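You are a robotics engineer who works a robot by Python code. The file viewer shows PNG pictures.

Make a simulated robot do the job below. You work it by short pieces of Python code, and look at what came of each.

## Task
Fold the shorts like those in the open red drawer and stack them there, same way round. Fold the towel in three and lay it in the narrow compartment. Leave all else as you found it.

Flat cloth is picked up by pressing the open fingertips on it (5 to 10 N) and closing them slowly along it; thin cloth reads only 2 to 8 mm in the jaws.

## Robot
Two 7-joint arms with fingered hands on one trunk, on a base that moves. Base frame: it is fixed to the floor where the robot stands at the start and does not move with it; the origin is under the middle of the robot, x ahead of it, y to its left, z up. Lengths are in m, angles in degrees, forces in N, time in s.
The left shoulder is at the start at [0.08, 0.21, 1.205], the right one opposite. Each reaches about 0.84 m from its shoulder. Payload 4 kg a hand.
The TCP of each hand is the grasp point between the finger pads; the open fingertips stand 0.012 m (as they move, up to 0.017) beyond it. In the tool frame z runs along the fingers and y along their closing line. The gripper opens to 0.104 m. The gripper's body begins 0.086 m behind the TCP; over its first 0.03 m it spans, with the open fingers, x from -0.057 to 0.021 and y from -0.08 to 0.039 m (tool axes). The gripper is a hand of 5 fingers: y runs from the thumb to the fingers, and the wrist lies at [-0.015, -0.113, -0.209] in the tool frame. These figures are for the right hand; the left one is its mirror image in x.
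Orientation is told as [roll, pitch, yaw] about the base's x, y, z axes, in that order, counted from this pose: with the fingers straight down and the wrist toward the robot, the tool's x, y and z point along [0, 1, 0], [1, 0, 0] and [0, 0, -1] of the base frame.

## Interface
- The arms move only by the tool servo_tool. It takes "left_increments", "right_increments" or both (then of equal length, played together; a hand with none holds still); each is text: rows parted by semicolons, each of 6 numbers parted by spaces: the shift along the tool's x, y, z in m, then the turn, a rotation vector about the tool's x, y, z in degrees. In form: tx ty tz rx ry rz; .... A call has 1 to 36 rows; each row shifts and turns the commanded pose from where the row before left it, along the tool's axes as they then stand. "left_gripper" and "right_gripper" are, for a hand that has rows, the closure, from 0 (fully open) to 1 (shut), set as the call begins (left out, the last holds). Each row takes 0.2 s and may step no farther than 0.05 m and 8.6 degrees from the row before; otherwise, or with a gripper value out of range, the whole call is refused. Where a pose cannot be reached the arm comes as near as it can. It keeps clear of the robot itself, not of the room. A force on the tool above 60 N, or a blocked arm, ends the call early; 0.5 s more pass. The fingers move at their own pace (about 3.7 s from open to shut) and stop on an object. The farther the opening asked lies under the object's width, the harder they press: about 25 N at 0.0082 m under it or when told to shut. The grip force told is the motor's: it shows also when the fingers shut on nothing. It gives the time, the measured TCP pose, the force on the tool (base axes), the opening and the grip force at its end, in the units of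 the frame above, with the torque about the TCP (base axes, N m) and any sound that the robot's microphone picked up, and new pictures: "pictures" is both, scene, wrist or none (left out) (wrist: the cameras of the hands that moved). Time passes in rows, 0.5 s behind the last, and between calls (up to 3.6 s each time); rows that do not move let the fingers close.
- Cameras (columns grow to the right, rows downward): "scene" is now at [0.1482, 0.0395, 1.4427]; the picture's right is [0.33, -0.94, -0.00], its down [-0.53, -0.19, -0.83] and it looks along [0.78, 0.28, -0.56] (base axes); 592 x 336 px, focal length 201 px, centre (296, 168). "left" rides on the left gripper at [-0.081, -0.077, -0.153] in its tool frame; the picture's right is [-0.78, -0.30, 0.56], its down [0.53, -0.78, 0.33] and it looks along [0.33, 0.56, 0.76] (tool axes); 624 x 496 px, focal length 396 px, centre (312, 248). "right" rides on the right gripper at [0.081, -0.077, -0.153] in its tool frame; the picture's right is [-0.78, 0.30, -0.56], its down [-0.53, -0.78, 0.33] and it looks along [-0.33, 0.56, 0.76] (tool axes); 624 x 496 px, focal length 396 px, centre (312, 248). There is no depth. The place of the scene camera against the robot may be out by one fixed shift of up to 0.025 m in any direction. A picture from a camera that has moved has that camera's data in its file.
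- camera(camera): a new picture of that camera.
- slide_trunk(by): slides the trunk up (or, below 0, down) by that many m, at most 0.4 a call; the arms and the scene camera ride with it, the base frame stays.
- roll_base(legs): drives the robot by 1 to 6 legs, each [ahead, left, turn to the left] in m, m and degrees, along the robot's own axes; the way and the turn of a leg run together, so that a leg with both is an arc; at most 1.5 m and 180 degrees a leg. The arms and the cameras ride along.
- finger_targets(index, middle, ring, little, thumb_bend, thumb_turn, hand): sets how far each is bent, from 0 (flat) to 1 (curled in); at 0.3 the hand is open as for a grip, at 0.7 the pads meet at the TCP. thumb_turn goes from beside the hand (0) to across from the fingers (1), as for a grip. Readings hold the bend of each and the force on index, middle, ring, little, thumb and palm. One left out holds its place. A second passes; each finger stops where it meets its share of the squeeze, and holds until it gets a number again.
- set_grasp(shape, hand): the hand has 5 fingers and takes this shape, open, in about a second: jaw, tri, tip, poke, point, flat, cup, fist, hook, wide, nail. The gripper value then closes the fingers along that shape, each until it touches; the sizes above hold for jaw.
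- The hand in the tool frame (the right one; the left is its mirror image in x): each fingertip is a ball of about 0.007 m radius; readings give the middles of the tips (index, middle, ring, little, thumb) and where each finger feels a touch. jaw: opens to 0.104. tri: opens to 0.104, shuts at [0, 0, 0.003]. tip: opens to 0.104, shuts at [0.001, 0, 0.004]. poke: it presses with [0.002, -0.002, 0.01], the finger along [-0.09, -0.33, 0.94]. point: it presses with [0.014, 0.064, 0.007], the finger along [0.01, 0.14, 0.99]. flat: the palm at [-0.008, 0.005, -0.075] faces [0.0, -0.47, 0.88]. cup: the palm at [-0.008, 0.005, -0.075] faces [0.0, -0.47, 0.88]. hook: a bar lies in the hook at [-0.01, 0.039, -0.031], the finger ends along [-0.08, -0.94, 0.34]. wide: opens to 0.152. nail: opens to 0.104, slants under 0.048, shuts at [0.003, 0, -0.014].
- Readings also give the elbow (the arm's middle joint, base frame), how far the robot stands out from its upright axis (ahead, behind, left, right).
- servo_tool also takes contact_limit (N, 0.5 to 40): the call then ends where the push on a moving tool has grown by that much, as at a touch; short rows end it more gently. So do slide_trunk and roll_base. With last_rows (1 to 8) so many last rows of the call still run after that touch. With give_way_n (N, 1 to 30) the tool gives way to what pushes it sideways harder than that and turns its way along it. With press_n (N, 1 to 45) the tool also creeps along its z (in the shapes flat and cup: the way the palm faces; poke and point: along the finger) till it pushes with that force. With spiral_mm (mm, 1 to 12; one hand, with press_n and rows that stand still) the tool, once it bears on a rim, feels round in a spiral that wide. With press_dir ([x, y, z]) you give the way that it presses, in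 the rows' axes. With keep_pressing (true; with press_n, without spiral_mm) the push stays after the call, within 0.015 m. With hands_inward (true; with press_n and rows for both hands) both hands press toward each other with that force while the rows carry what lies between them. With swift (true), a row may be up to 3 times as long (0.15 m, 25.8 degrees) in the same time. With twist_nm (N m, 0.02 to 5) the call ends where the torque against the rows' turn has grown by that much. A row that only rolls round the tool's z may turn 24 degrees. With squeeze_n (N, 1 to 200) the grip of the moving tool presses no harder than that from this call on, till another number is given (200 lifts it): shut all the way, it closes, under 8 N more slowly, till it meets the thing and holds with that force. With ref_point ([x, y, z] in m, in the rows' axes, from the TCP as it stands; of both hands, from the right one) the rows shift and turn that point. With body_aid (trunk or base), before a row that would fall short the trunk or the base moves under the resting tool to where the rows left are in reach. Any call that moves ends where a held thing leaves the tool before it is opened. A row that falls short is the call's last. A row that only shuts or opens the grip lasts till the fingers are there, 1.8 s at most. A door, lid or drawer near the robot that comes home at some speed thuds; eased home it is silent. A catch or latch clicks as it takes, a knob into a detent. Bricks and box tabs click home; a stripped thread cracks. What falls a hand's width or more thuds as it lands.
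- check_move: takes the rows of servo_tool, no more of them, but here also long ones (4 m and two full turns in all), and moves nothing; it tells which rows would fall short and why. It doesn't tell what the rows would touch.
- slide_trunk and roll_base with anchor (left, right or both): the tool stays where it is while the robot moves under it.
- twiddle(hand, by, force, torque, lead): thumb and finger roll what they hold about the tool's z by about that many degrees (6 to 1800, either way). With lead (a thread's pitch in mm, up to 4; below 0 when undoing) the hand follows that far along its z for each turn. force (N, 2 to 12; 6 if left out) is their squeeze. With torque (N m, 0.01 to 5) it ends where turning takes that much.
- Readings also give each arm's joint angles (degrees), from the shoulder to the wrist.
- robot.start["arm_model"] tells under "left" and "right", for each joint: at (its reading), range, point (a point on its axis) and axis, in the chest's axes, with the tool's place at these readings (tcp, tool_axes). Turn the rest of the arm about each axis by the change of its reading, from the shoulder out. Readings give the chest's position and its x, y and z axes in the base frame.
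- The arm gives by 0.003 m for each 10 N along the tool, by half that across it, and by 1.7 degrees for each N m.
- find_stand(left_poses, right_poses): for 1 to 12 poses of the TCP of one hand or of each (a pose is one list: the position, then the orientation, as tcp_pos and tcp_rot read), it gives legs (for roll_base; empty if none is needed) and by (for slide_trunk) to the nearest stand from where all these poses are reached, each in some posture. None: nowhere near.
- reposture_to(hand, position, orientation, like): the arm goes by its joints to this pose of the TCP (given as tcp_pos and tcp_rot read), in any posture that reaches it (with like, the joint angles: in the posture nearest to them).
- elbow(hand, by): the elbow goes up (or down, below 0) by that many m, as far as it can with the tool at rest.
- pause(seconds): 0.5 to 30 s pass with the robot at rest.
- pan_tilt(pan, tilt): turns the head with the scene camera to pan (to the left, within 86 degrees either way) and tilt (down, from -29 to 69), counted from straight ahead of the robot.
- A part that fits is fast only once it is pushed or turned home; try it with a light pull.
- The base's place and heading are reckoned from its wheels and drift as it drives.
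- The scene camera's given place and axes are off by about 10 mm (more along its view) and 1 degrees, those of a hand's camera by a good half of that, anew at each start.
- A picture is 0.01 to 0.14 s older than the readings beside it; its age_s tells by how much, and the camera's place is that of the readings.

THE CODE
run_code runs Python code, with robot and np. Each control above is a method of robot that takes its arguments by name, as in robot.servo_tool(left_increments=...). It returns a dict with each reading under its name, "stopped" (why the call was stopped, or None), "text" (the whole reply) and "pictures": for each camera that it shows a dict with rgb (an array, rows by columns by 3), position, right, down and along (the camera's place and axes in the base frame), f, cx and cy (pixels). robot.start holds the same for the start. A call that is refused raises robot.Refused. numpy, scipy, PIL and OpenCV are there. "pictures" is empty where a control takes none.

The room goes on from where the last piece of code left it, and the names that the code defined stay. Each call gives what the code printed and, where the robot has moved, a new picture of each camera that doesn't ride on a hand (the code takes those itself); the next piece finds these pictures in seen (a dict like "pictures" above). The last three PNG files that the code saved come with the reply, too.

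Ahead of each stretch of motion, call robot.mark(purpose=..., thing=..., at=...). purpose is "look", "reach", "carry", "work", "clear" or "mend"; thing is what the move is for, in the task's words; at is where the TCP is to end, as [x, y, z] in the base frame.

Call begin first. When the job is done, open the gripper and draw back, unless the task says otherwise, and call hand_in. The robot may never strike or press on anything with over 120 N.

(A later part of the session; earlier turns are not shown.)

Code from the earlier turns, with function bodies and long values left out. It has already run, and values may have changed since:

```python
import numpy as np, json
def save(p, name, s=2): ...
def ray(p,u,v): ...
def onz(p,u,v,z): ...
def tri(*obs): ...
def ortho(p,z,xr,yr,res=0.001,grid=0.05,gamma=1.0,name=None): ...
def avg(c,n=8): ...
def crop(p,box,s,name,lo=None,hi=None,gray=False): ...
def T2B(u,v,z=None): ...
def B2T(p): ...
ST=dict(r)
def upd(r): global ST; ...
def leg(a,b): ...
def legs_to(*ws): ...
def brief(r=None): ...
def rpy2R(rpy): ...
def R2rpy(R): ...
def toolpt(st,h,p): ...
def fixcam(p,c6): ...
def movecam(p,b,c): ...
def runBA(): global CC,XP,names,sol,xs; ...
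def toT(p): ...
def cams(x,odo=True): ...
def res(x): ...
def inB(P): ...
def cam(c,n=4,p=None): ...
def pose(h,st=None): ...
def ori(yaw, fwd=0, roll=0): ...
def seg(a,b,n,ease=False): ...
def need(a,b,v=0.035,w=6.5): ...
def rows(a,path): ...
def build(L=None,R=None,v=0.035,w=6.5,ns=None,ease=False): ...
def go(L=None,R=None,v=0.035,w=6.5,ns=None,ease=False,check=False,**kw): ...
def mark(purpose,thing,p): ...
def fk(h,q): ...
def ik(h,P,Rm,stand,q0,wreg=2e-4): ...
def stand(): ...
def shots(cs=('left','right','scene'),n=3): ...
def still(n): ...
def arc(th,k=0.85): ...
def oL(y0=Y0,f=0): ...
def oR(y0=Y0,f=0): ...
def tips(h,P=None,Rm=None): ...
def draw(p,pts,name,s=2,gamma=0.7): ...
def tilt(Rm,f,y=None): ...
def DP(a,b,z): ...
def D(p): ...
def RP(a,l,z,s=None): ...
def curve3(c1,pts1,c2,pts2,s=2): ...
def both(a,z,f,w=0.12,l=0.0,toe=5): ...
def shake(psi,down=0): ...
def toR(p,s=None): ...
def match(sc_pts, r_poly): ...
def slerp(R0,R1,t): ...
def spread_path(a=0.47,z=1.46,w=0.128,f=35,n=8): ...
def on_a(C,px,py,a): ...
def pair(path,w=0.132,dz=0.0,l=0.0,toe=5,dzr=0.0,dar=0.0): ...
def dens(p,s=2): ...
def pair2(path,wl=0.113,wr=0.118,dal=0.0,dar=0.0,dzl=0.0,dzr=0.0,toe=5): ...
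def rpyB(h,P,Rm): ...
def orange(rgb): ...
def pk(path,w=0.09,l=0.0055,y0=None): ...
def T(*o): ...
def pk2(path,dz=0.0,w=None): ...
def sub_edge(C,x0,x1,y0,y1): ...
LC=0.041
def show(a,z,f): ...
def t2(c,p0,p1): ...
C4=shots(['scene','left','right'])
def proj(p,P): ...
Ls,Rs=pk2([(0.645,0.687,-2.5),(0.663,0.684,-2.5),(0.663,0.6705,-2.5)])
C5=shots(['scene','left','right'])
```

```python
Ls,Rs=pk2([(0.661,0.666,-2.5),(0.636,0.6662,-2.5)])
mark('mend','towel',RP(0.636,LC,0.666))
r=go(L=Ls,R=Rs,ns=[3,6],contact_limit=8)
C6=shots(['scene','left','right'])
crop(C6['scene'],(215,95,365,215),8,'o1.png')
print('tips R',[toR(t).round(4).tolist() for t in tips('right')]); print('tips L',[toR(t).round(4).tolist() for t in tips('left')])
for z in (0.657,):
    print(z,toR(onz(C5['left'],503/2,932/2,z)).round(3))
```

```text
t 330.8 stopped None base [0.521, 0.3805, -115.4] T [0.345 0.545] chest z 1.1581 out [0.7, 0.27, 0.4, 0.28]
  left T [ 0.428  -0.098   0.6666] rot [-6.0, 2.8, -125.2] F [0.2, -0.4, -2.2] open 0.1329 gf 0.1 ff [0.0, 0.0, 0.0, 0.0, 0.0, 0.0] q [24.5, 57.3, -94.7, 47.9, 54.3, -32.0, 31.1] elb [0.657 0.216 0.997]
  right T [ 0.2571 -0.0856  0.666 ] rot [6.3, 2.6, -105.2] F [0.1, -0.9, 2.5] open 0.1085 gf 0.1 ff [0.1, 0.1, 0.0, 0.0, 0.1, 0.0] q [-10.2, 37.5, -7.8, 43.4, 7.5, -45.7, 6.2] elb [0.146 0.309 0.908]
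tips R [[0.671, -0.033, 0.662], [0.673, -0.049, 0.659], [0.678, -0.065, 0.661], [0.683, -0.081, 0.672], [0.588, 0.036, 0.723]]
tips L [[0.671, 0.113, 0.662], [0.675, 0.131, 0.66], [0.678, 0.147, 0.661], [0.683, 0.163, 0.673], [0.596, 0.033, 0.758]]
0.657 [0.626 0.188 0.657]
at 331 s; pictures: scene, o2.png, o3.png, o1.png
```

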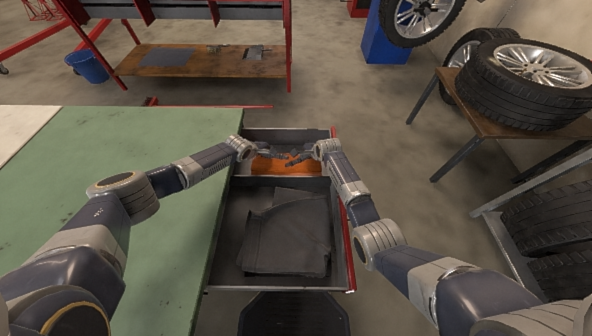

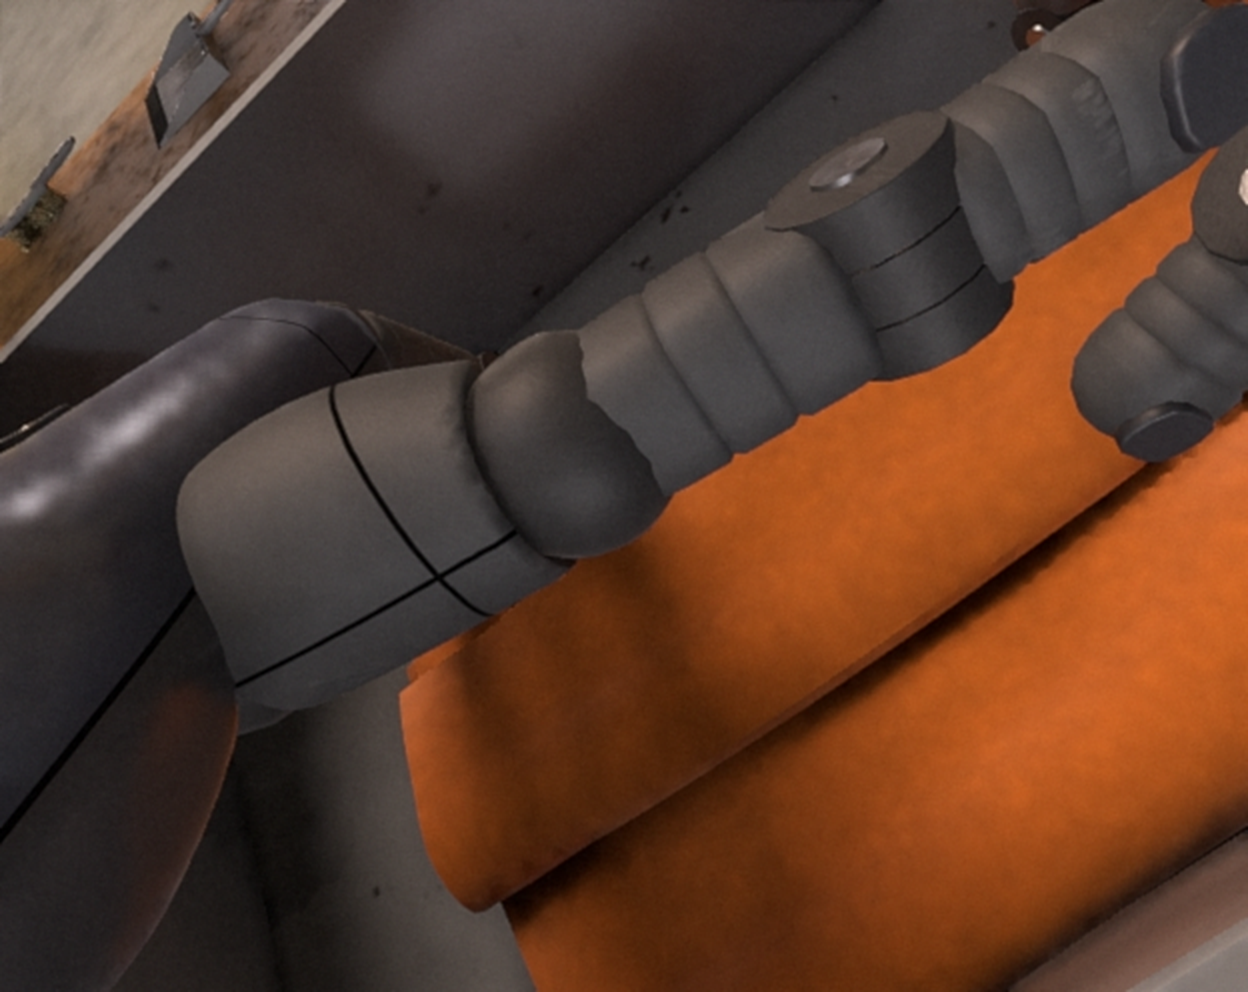

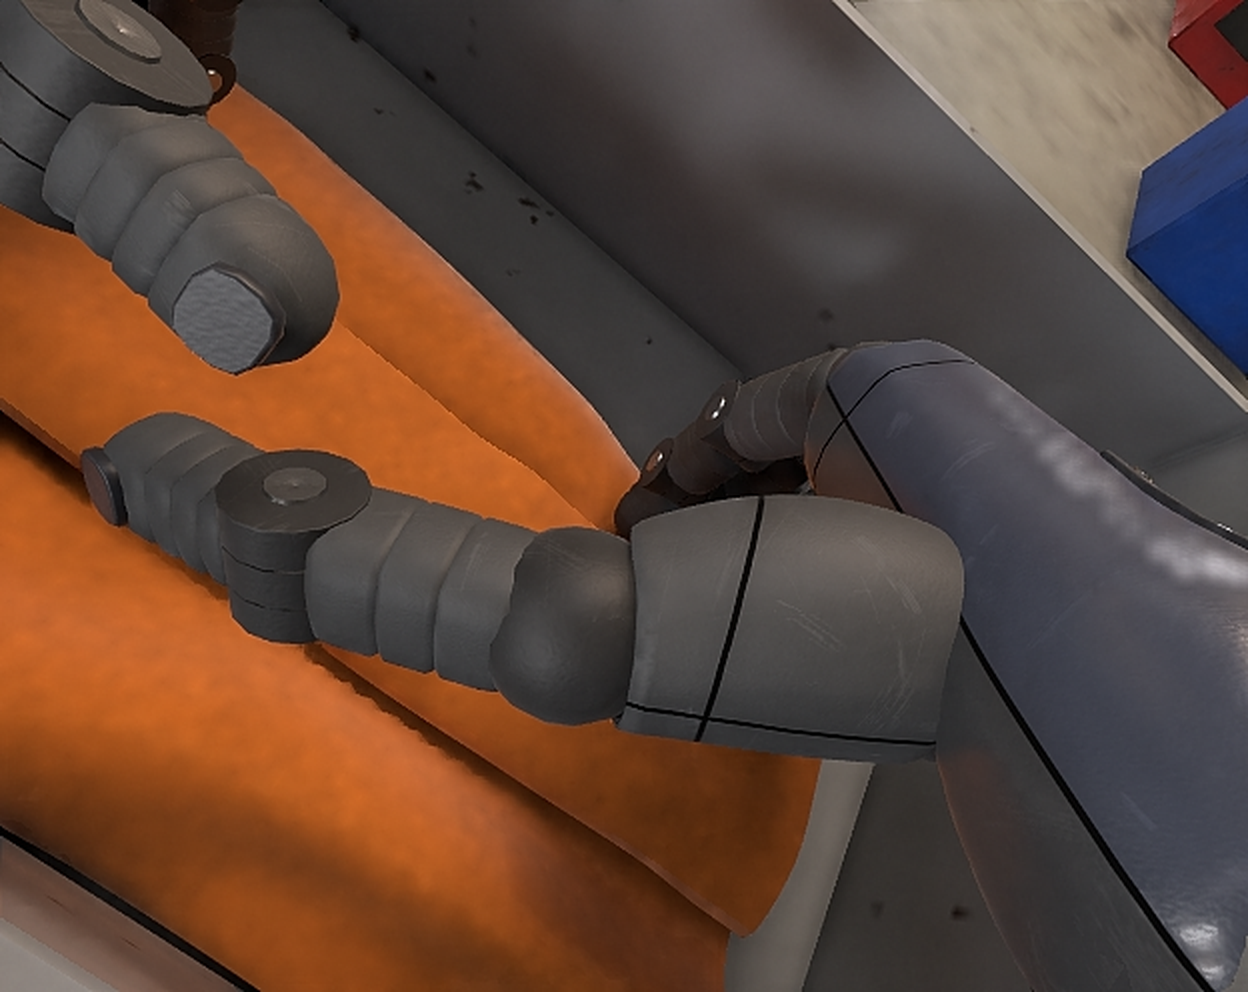

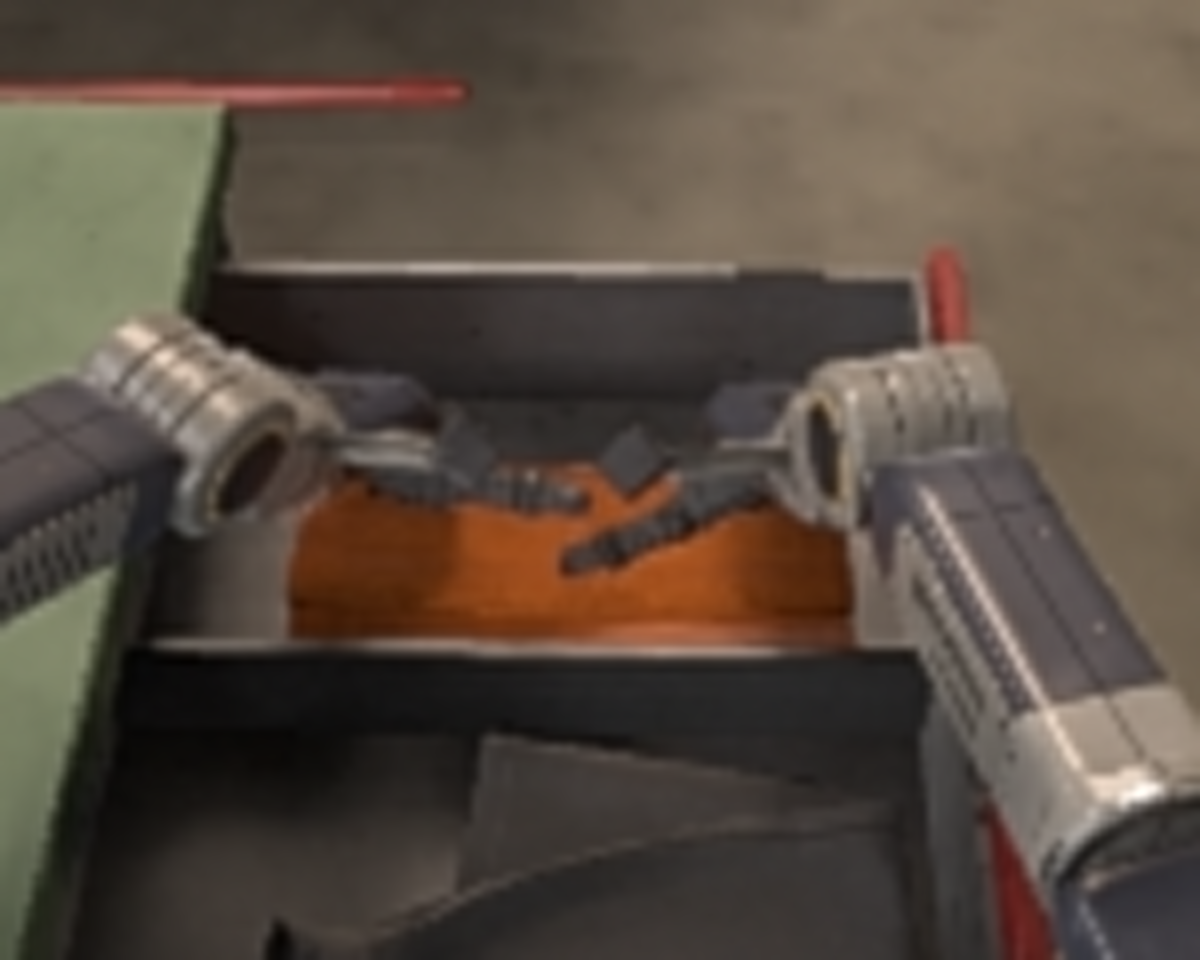

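```python
Ls,Rs=pk2([(0.636,0.6615,-2.5)])
mark('mend','towel',RP(0.636,LC,0.6615))
r=go(L=Ls,R=Rs,ns=[3],contact_limit=7)
C7=shots(['scene','left','right'])
crop(C7['right'],(230,190,390,320),7,'o1.png')
print('tips R',[toR(t).round(4).tolist() for t in tips('right')]); print('tips L',[toR(t).round(4).tolist() for t in tips('left')])
print([ (k,ST[k]) for k in ST if 'torque' in k or 'touch' in k])
```

```text
t 331.9 stopped None base [0.521, 0.3805, -115.4] T [0.345 0.545] chest z 1.1581 out [0.7, 0.27, 0.4, 0.28]
  left T [ 0.4284 -0.098   0.6628] rot [-6.0, 2.2, -125.2] F [0.4, -0.5, 0.0] open 0.1329 gf 0.1 ff [0.1, 0.0, 0.0, 0.0, 0.0, 0.1] q [24.5, 56.6, -94.7, 47.3, 53.6, -30.9, 31.1] elb [0.656 0.218 0.995]
  right T [ 0.2573 -0.0871  0.6635] rot [5.7, 2.4, -105.3] F [0.6, 0.6, 4.3] open 0.1081 gf 0.0 ff [0.0, 0.0, 0.0, 0.0, 0.1, 0.0] q [-10.5, 37.9, -8.0, 42.1, 6.8, -44.7, 6.8] elb [0.147 0.307 0.909]
tips R [[0.672, -0.033, 0.659], [0.675, -0.049, 0.657], [0.678, -0.065, 0.659], [0.684, -0.081, 0.67], [0.589, 0.037, 0.719]]
tips L [[0.671, 0.114, 0.658], [0.674, 0.13, 0.656], [0.678, 0.148, 0.657], [0.683, 0.163, 0.669], [0.595, 0.033, 0.754]]
[('left_ft_torque', [-0.23, 0.26, 0.12]), ('right_ft_torque', [-0.15, 0.25, -0.05])]
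at 332 s; pictures: scene, o2.png, o3.png, o1.png
```

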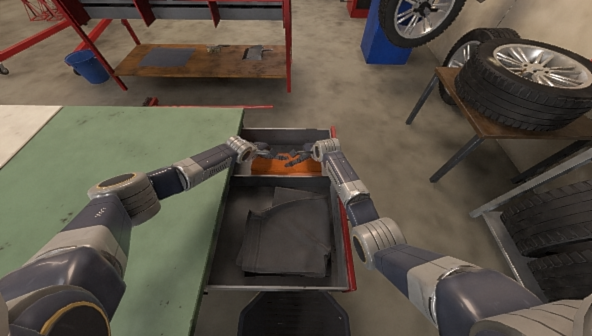

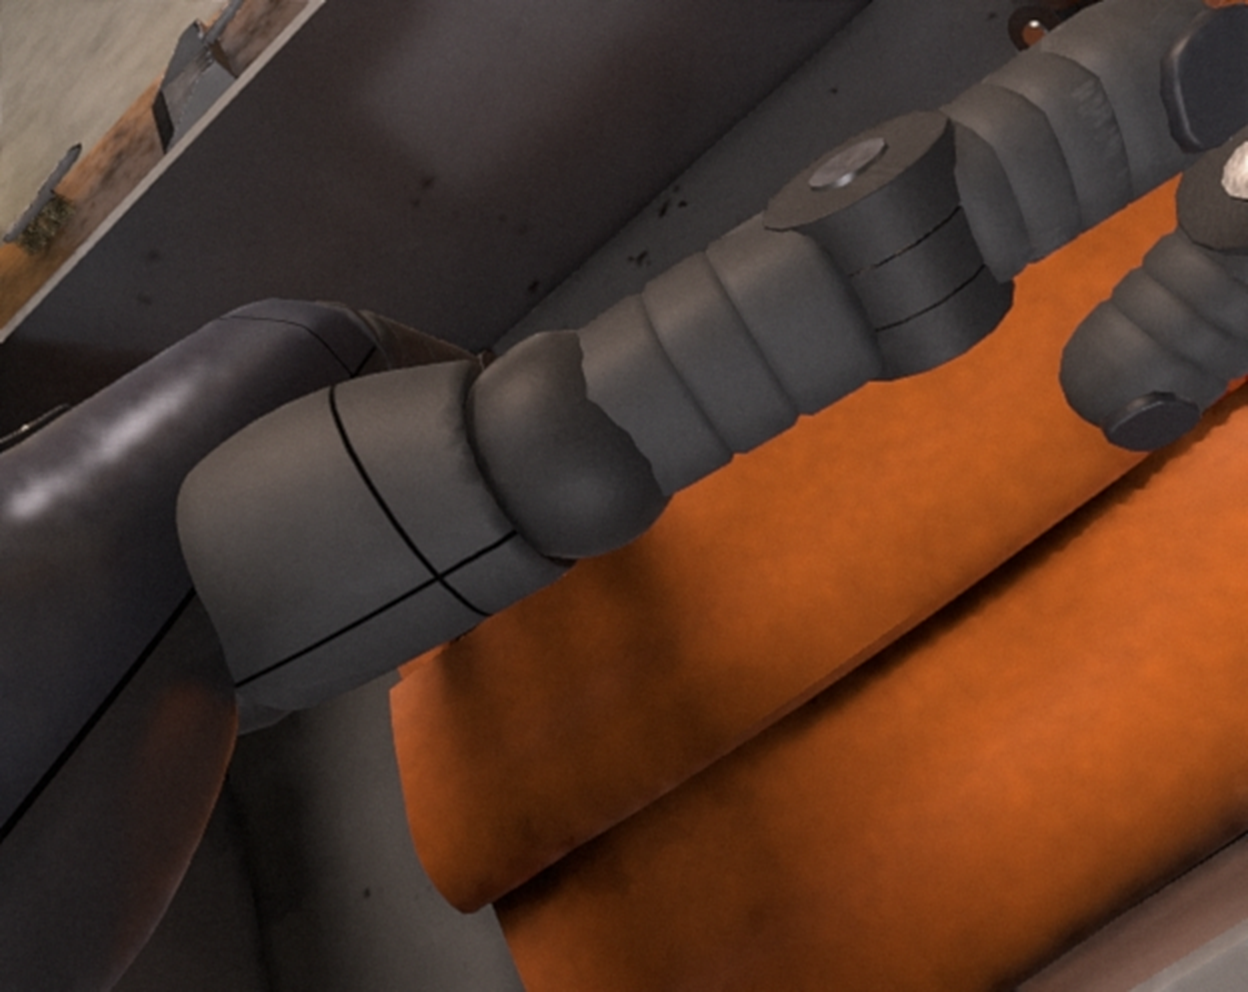

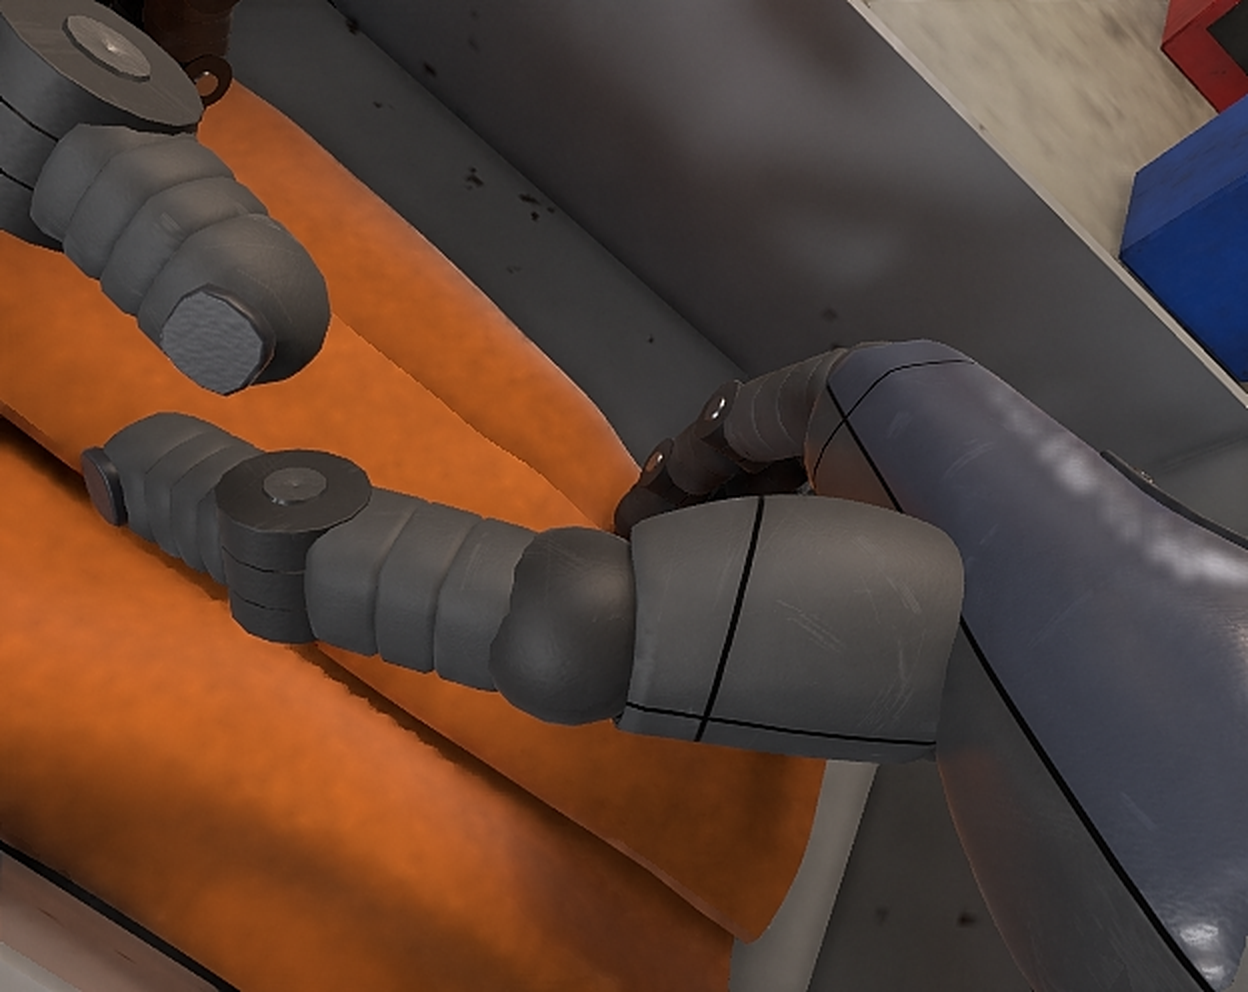

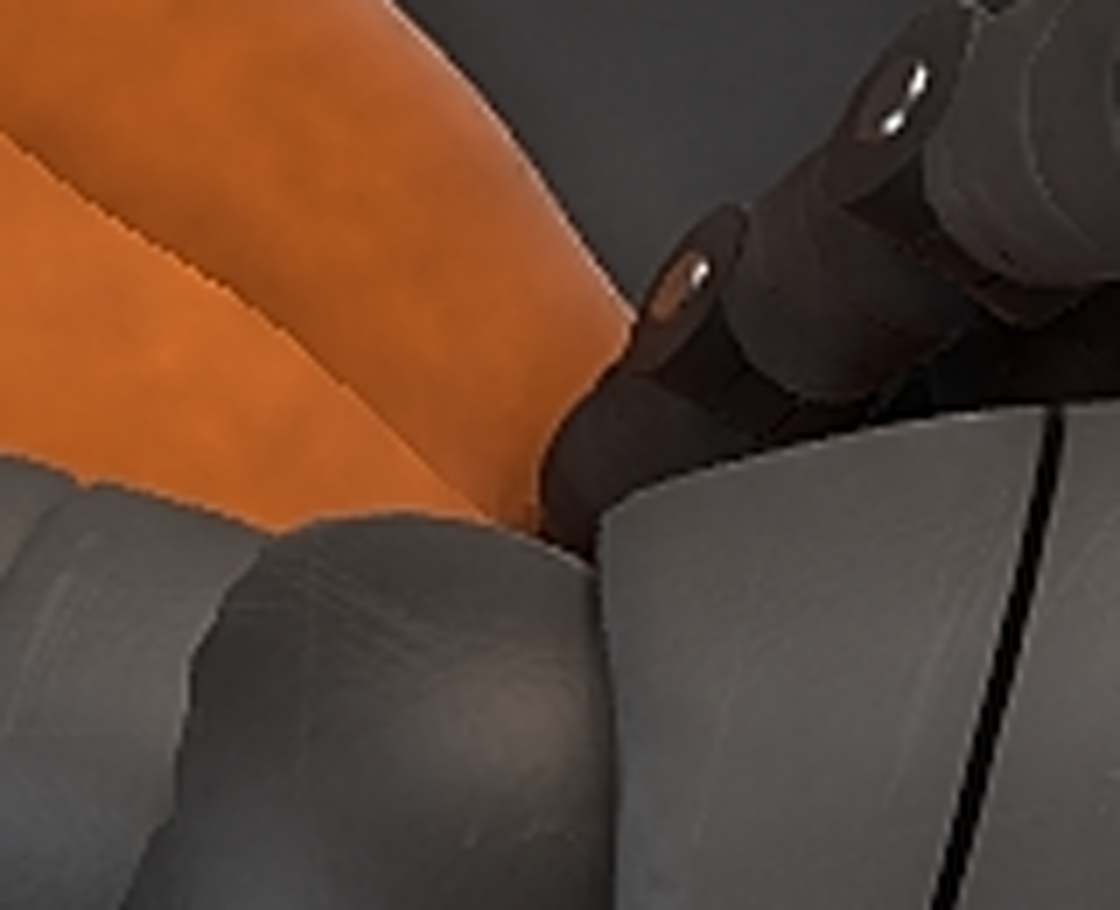

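```python
mark('mend','towel',RP(0.636,LC,0.663))
r=upd(robot.finger_targets(index=0.64,hand='right')); brief()
C8=shots(['scene','left','right'])
crop(C8['right'],(190,170,390,320),6,'o1.png')
print(ST['right_bend'],ST['right_fingertips'])
print('tips R',[toR(t).round(4).tolist() for t in tips('right')])
```

```text
t 332.8 stopped None base [0.521, 0.3805, -115.4] T [0.345 0.545] chest z 1.1581 out [0.7, 0.27, 0.4, 0.28]
  left T [ 0.4285 -0.098   0.6627] rot [-6.0, 2.2, -125.2] F [0.2, -0.3, 0.1] open 0.1329 gf 0.0 ff [0.0, 0.0, 0.1, 0.1, 0.1, 0.0] q [24.5, 56.6, -94.7, 47.4, 53.6, -30.9, 31.1] elb [0.656 0.218 0.995]
  right T [ 0.2578 -0.0877  0.6636] rot [5.7, 2.2, -105.3] F [0.6, -0.2, 4.0] open 0.0993 gf 0.0 ff [0.0, 0.1, 0.0, 0.0, 0.1, 0.0] q [-10.5, 37.9, -8.0, 42.2, 6.7, -44.5, 6.9] elb [0.148 0.307 0.909]
[0.6, 0.48, 0.47, 0.46, 0.4, 0.24] [[0.0063, 0.0193, 0.0046], [-0.0108, 0.0363, 0.0037], [-0.0277, 0.0368, 0.0003], [-0.0431, 0.0401, -0.0124], [0.0935, -0.0347, -0.0452]]
tips R [[0.655, -0.034, 0.659], [0.675, -0.048, 0.657], [0.678, -0.065, 0.659], [0.685, -0.081, 0.67], [0.59, 0.037, 0.719]]
at 333 s; pictures: scene, o2.png, o3.png, o1.png
```

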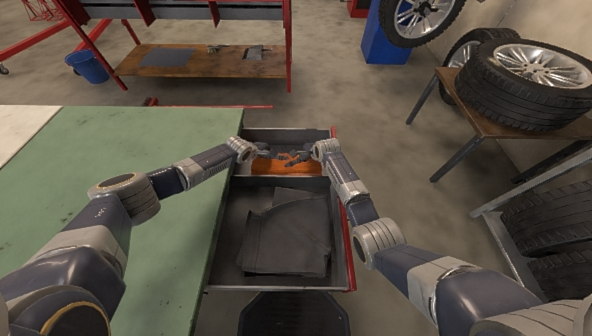

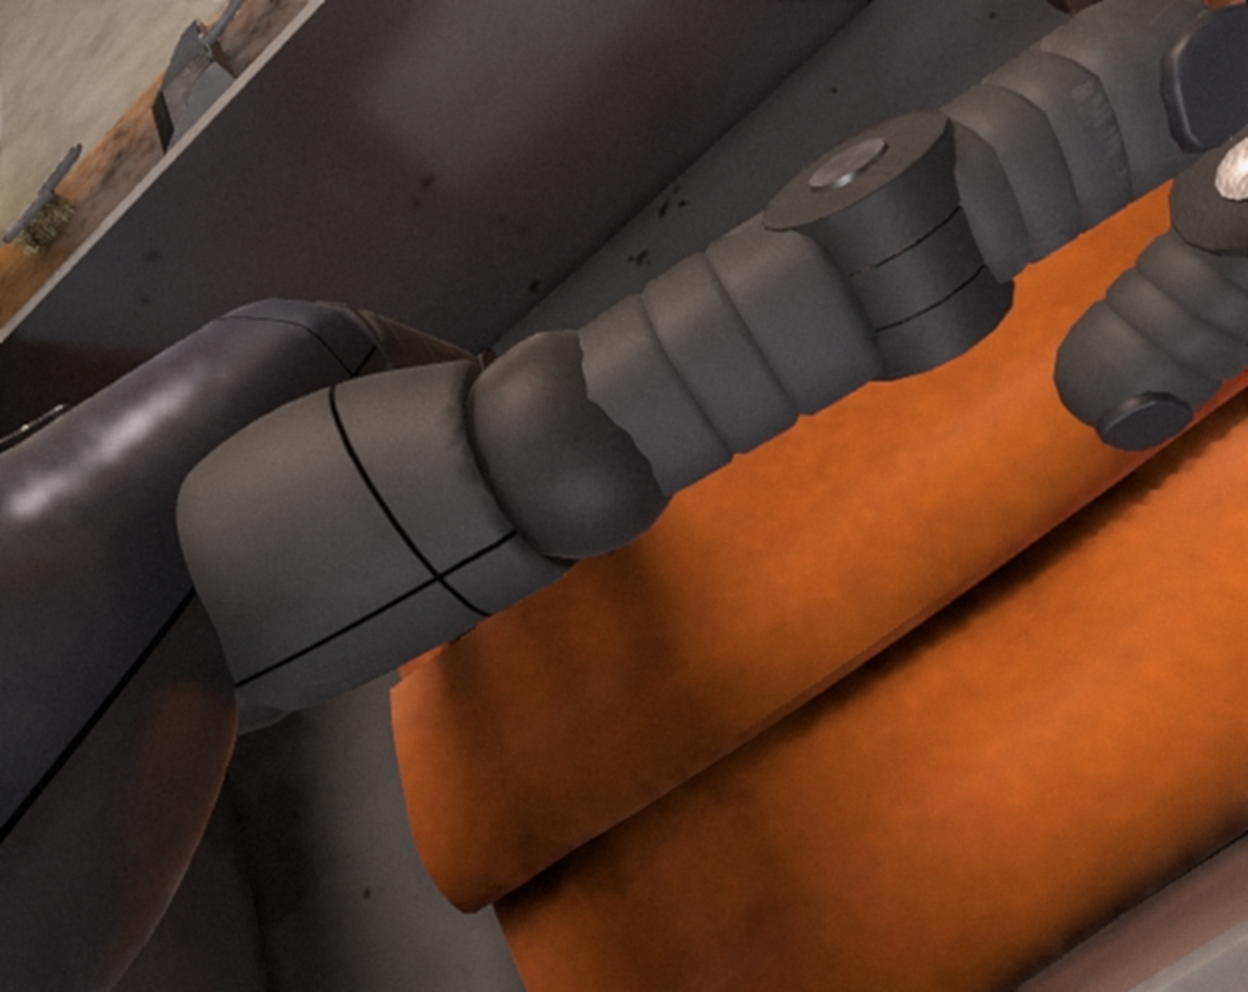

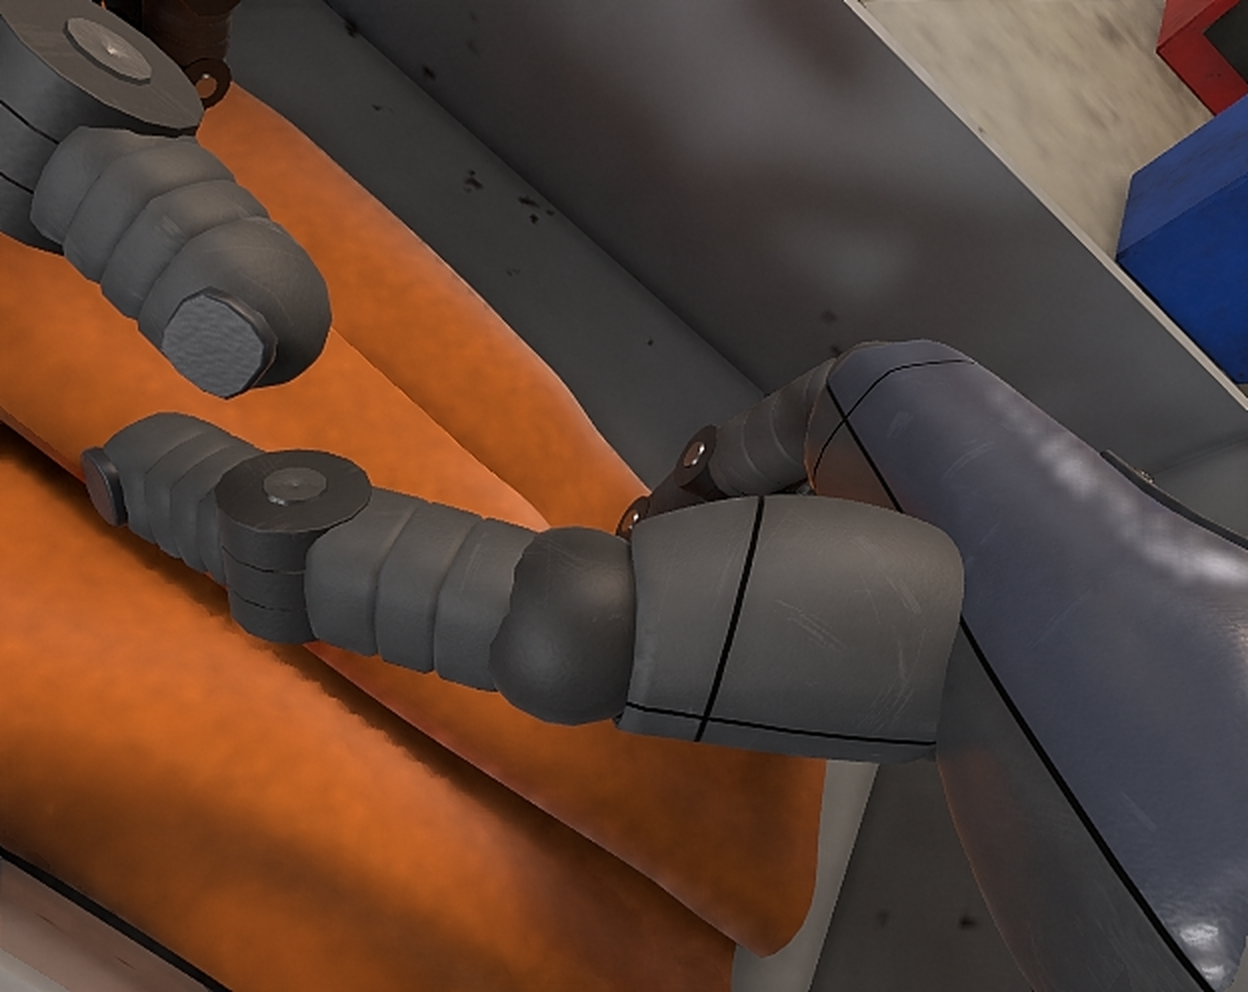

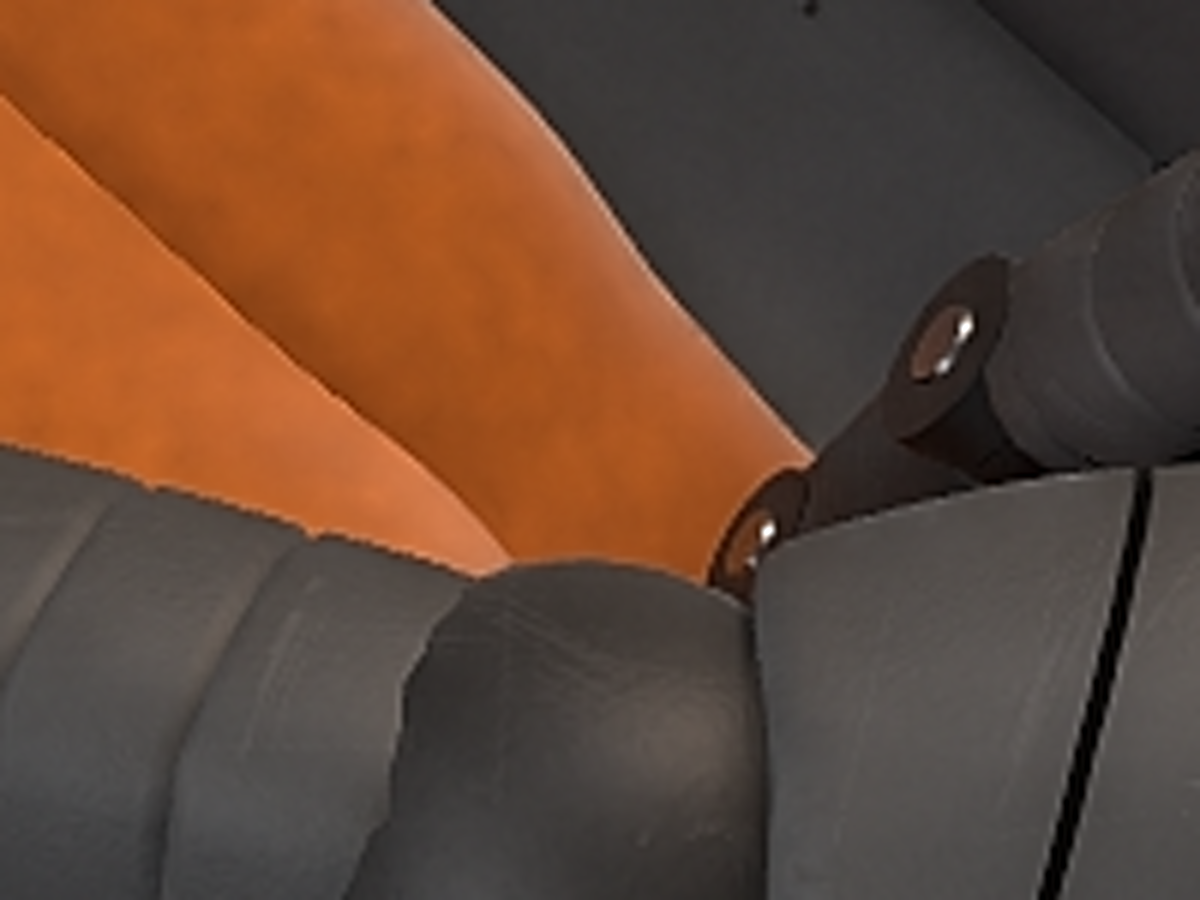

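```python
mark('mend','towel',RP(0.636,LC,0.663))
r=upd(robot.finger_targets(index=0.80,middle=0.31,ring=0.31,little=0.31,hand='left'))
r=upd(robot.finger_targets(index=0.80,middle=0.31,ring=0.31,little=0.31,hand='right'))
r=upd(robot.pause(seconds=0.7)); brief()
C9=shots(['scene','left','right'])
crop(C9['scene'],(215,95,365,215),8,'o1.png')
for h in ('left','right'): print(ST[h+'_bend'],[toR(t).round(4).tolist() for t in tips(h)])
```

```text
t 336.3 stopped None base [0.521, 0.3805, -115.4] T [0.345 0.545] chest z 1.1581 out [0.71, 0.27, 0.4, 0.28]
  left T [ 0.4287 -0.0979  0.662 ] rot [-6.0, 2.4, -125.2] F [1.1, -0.3, -1.9] open 0.1091 gf 0.0 ff [0.1, 0.0, 0.1, 0.0, 0.0, 0.0] q [24.4, 56.6, -94.7, 47.2, 53.8, -30.9, 31.0] elb [0.656 0.218 0.995]
  right T [ 0.258  -0.0873  0.6633] rot [5.7, 2.1, -105.2] F [1.4, 0.9, 3.9] open 0.0816 gf 0.0 ff [0.0, 0.0, 0.0, 0.0, 0.0, 0.0] q [-10.5, 37.7, -8.0, 42.3, 6.7, -44.5, 6.9] elb [0.147 0.308 0.909]
[0.8, 0.31, 0.31, 0.31, 0.34, 0.02] [[0.623, 0.125, 0.677], [0.694, 0.127, 0.656], [0.697, 0.143, 0.657], [0.699, 0.162, 0.674], [0.595, 0.033, 0.753]]
[0.8, 0.32, 0.31, 0.32, 0.4, 0.24] [[0.625, -0.042, 0.678], [0.695, -0.045, 0.655], [0.699, -0.062, 0.659], [0.699, -0.08, 0.674], [0.589, 0.037, 0.719]]
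at 336 s; pictures: scene, o2.png, o3.png, o1.png
```

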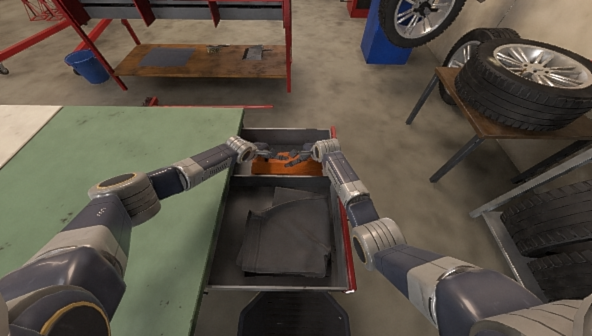

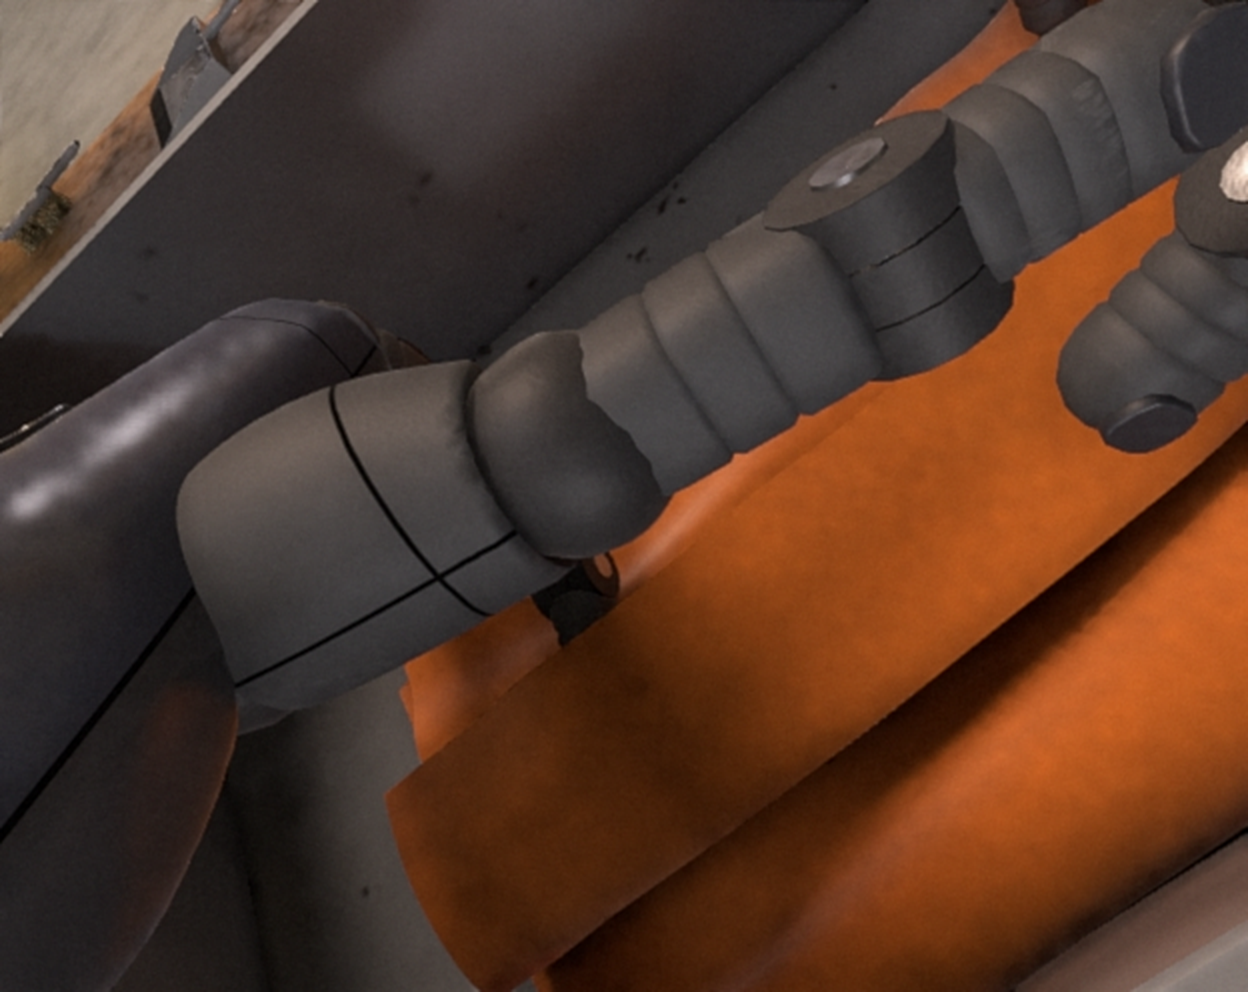

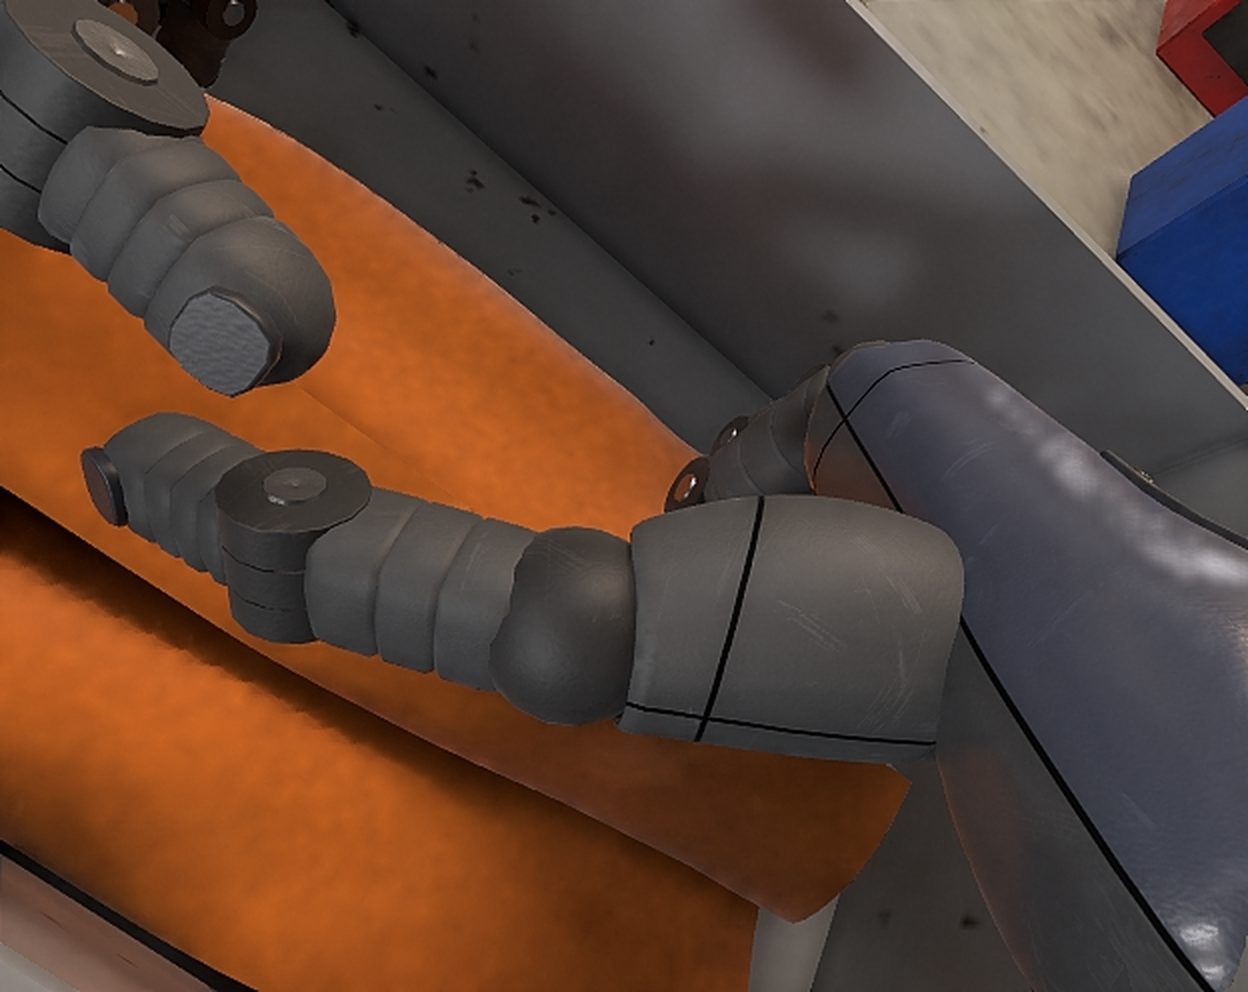

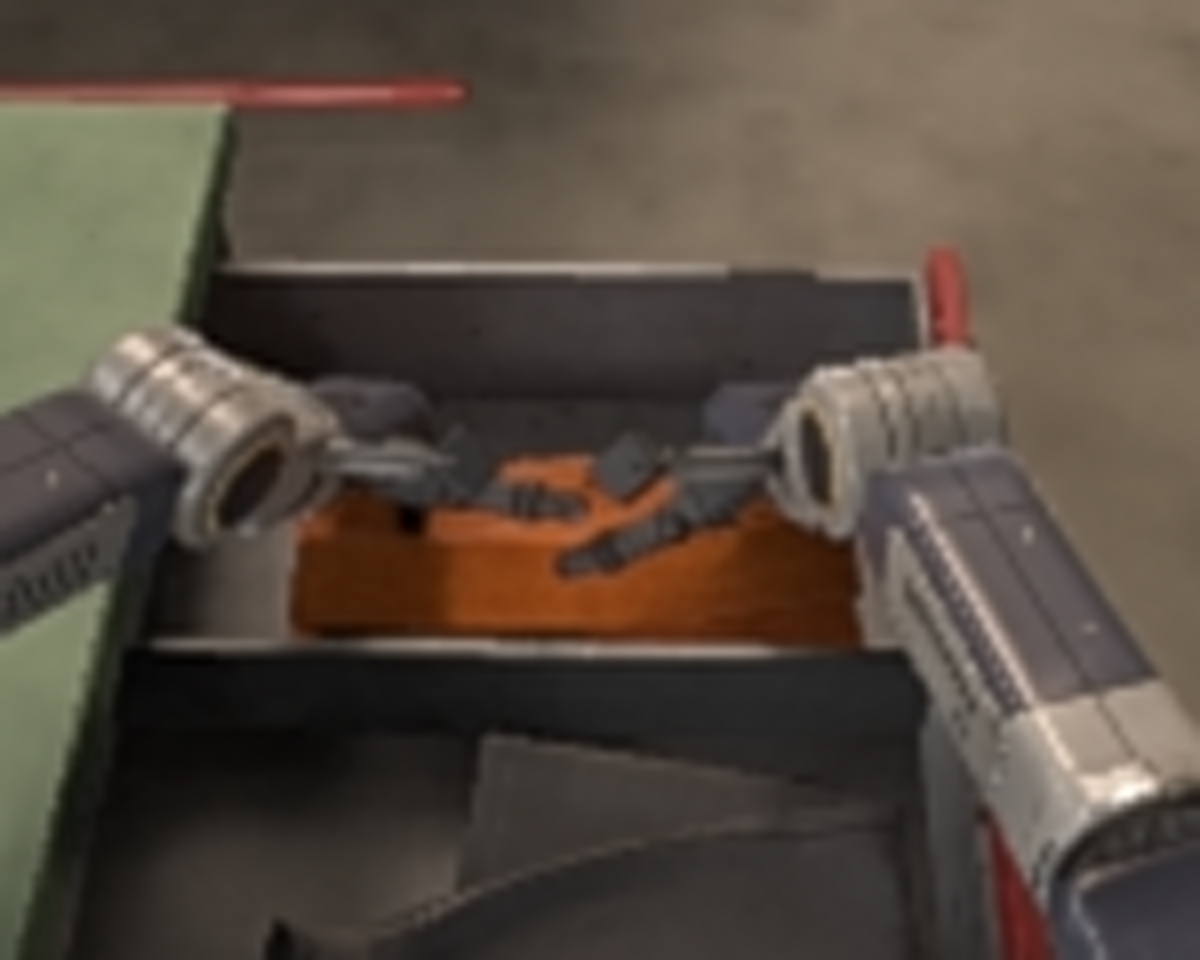

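```python
Ls,Rs=pk2([(0.633,0.679,1),(0.612,0.684,2),(0.588,0.682,2)])
c=go(L=Ls,R=Rs,ns=[3,3,3],check=True)
mark('mend','towel',RP(0.588,LC,0.682))
r=go(L=Ls,R=Rs,ns=[3,3,3],contact_limit=9)
C10=shots(['scene','left','right'])
crop(C10['scene'],(215,95,365,215),8,'o1.png')
for h in ('left','right'): print(ST[h+'_bend'],[toR(t).round(4).tolist() for t in tips(h)])
```

```text
every row is in reach
left fingertips at the last pose, as now bent (base frame): [[0.388, -0.192, 0.696], [0.359, -0.257, 0.679], [0.372, -0.268, 0.681], [0.389, -0.276, 0.698], [0.321, -0.122, 0.771]]
right fingertips at the last pose, as now bent (base frame): [[0.236, -0.12, 0.695], [0.204, -0.183, 0.677], [0.187, -0.179, 0.679], [0.171, -0.171, 0.696], [0.324, -0.119, 0.734]]
t 339.4 stopped None base [0.521, 0.3805, -115.4] T [0.345 0.545] chest z 1.158 out [0.66, 0.27, 0.45, 0.28]
  left T [ 0.4313 -0.05    0.682 ] rot [-6.2, -2.1, -125.2] F [0.4, -0.6, -1.8] open 0.1091 gf 0.1 ff [0.0, 0.0, 0.0, 0.0, 0.0, 0.1] q [38.8, 51.7, -97.9, 68.1, 32.2, -35.1, 45.3] elb [0.701 0.262 0.974]
  right T [ 0.2613 -0.0377  0.6808] rot [6.1, -1.6, -105.2] F [0.6, 0.0, 0.6] open 0.0816 gf 0.0 ff [0.1, 0.0, 0.0, 0.1, 0.0, 0.1] q [-10.2, 24.1, -8.3, 64.0, 3.7, -48.8, 9.2] elb [0.139 0.371 0.876]
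[0.8, 0.31, 0.31, 0.31, 0.34, 0.02] [[0.574, 0.125, 0.696], [0.646, 0.127, 0.68], [0.649, 0.143, 0.682], [0.65, 0.162, 0.698], [0.54, 0.034, 0.772]]
[0.8, 0.31, 0.31, 0.31, 0.4, 0.24] [[0.574, -0.042, 0.695], [0.645, -0.045, 0.677], [0.649, -0.062, 0.68], [0.649, -0.08, 0.695], [0.536, 0.036, 0.735]]
at 340 s; pictures: scene, o2.png, o3.png, o1.png
```

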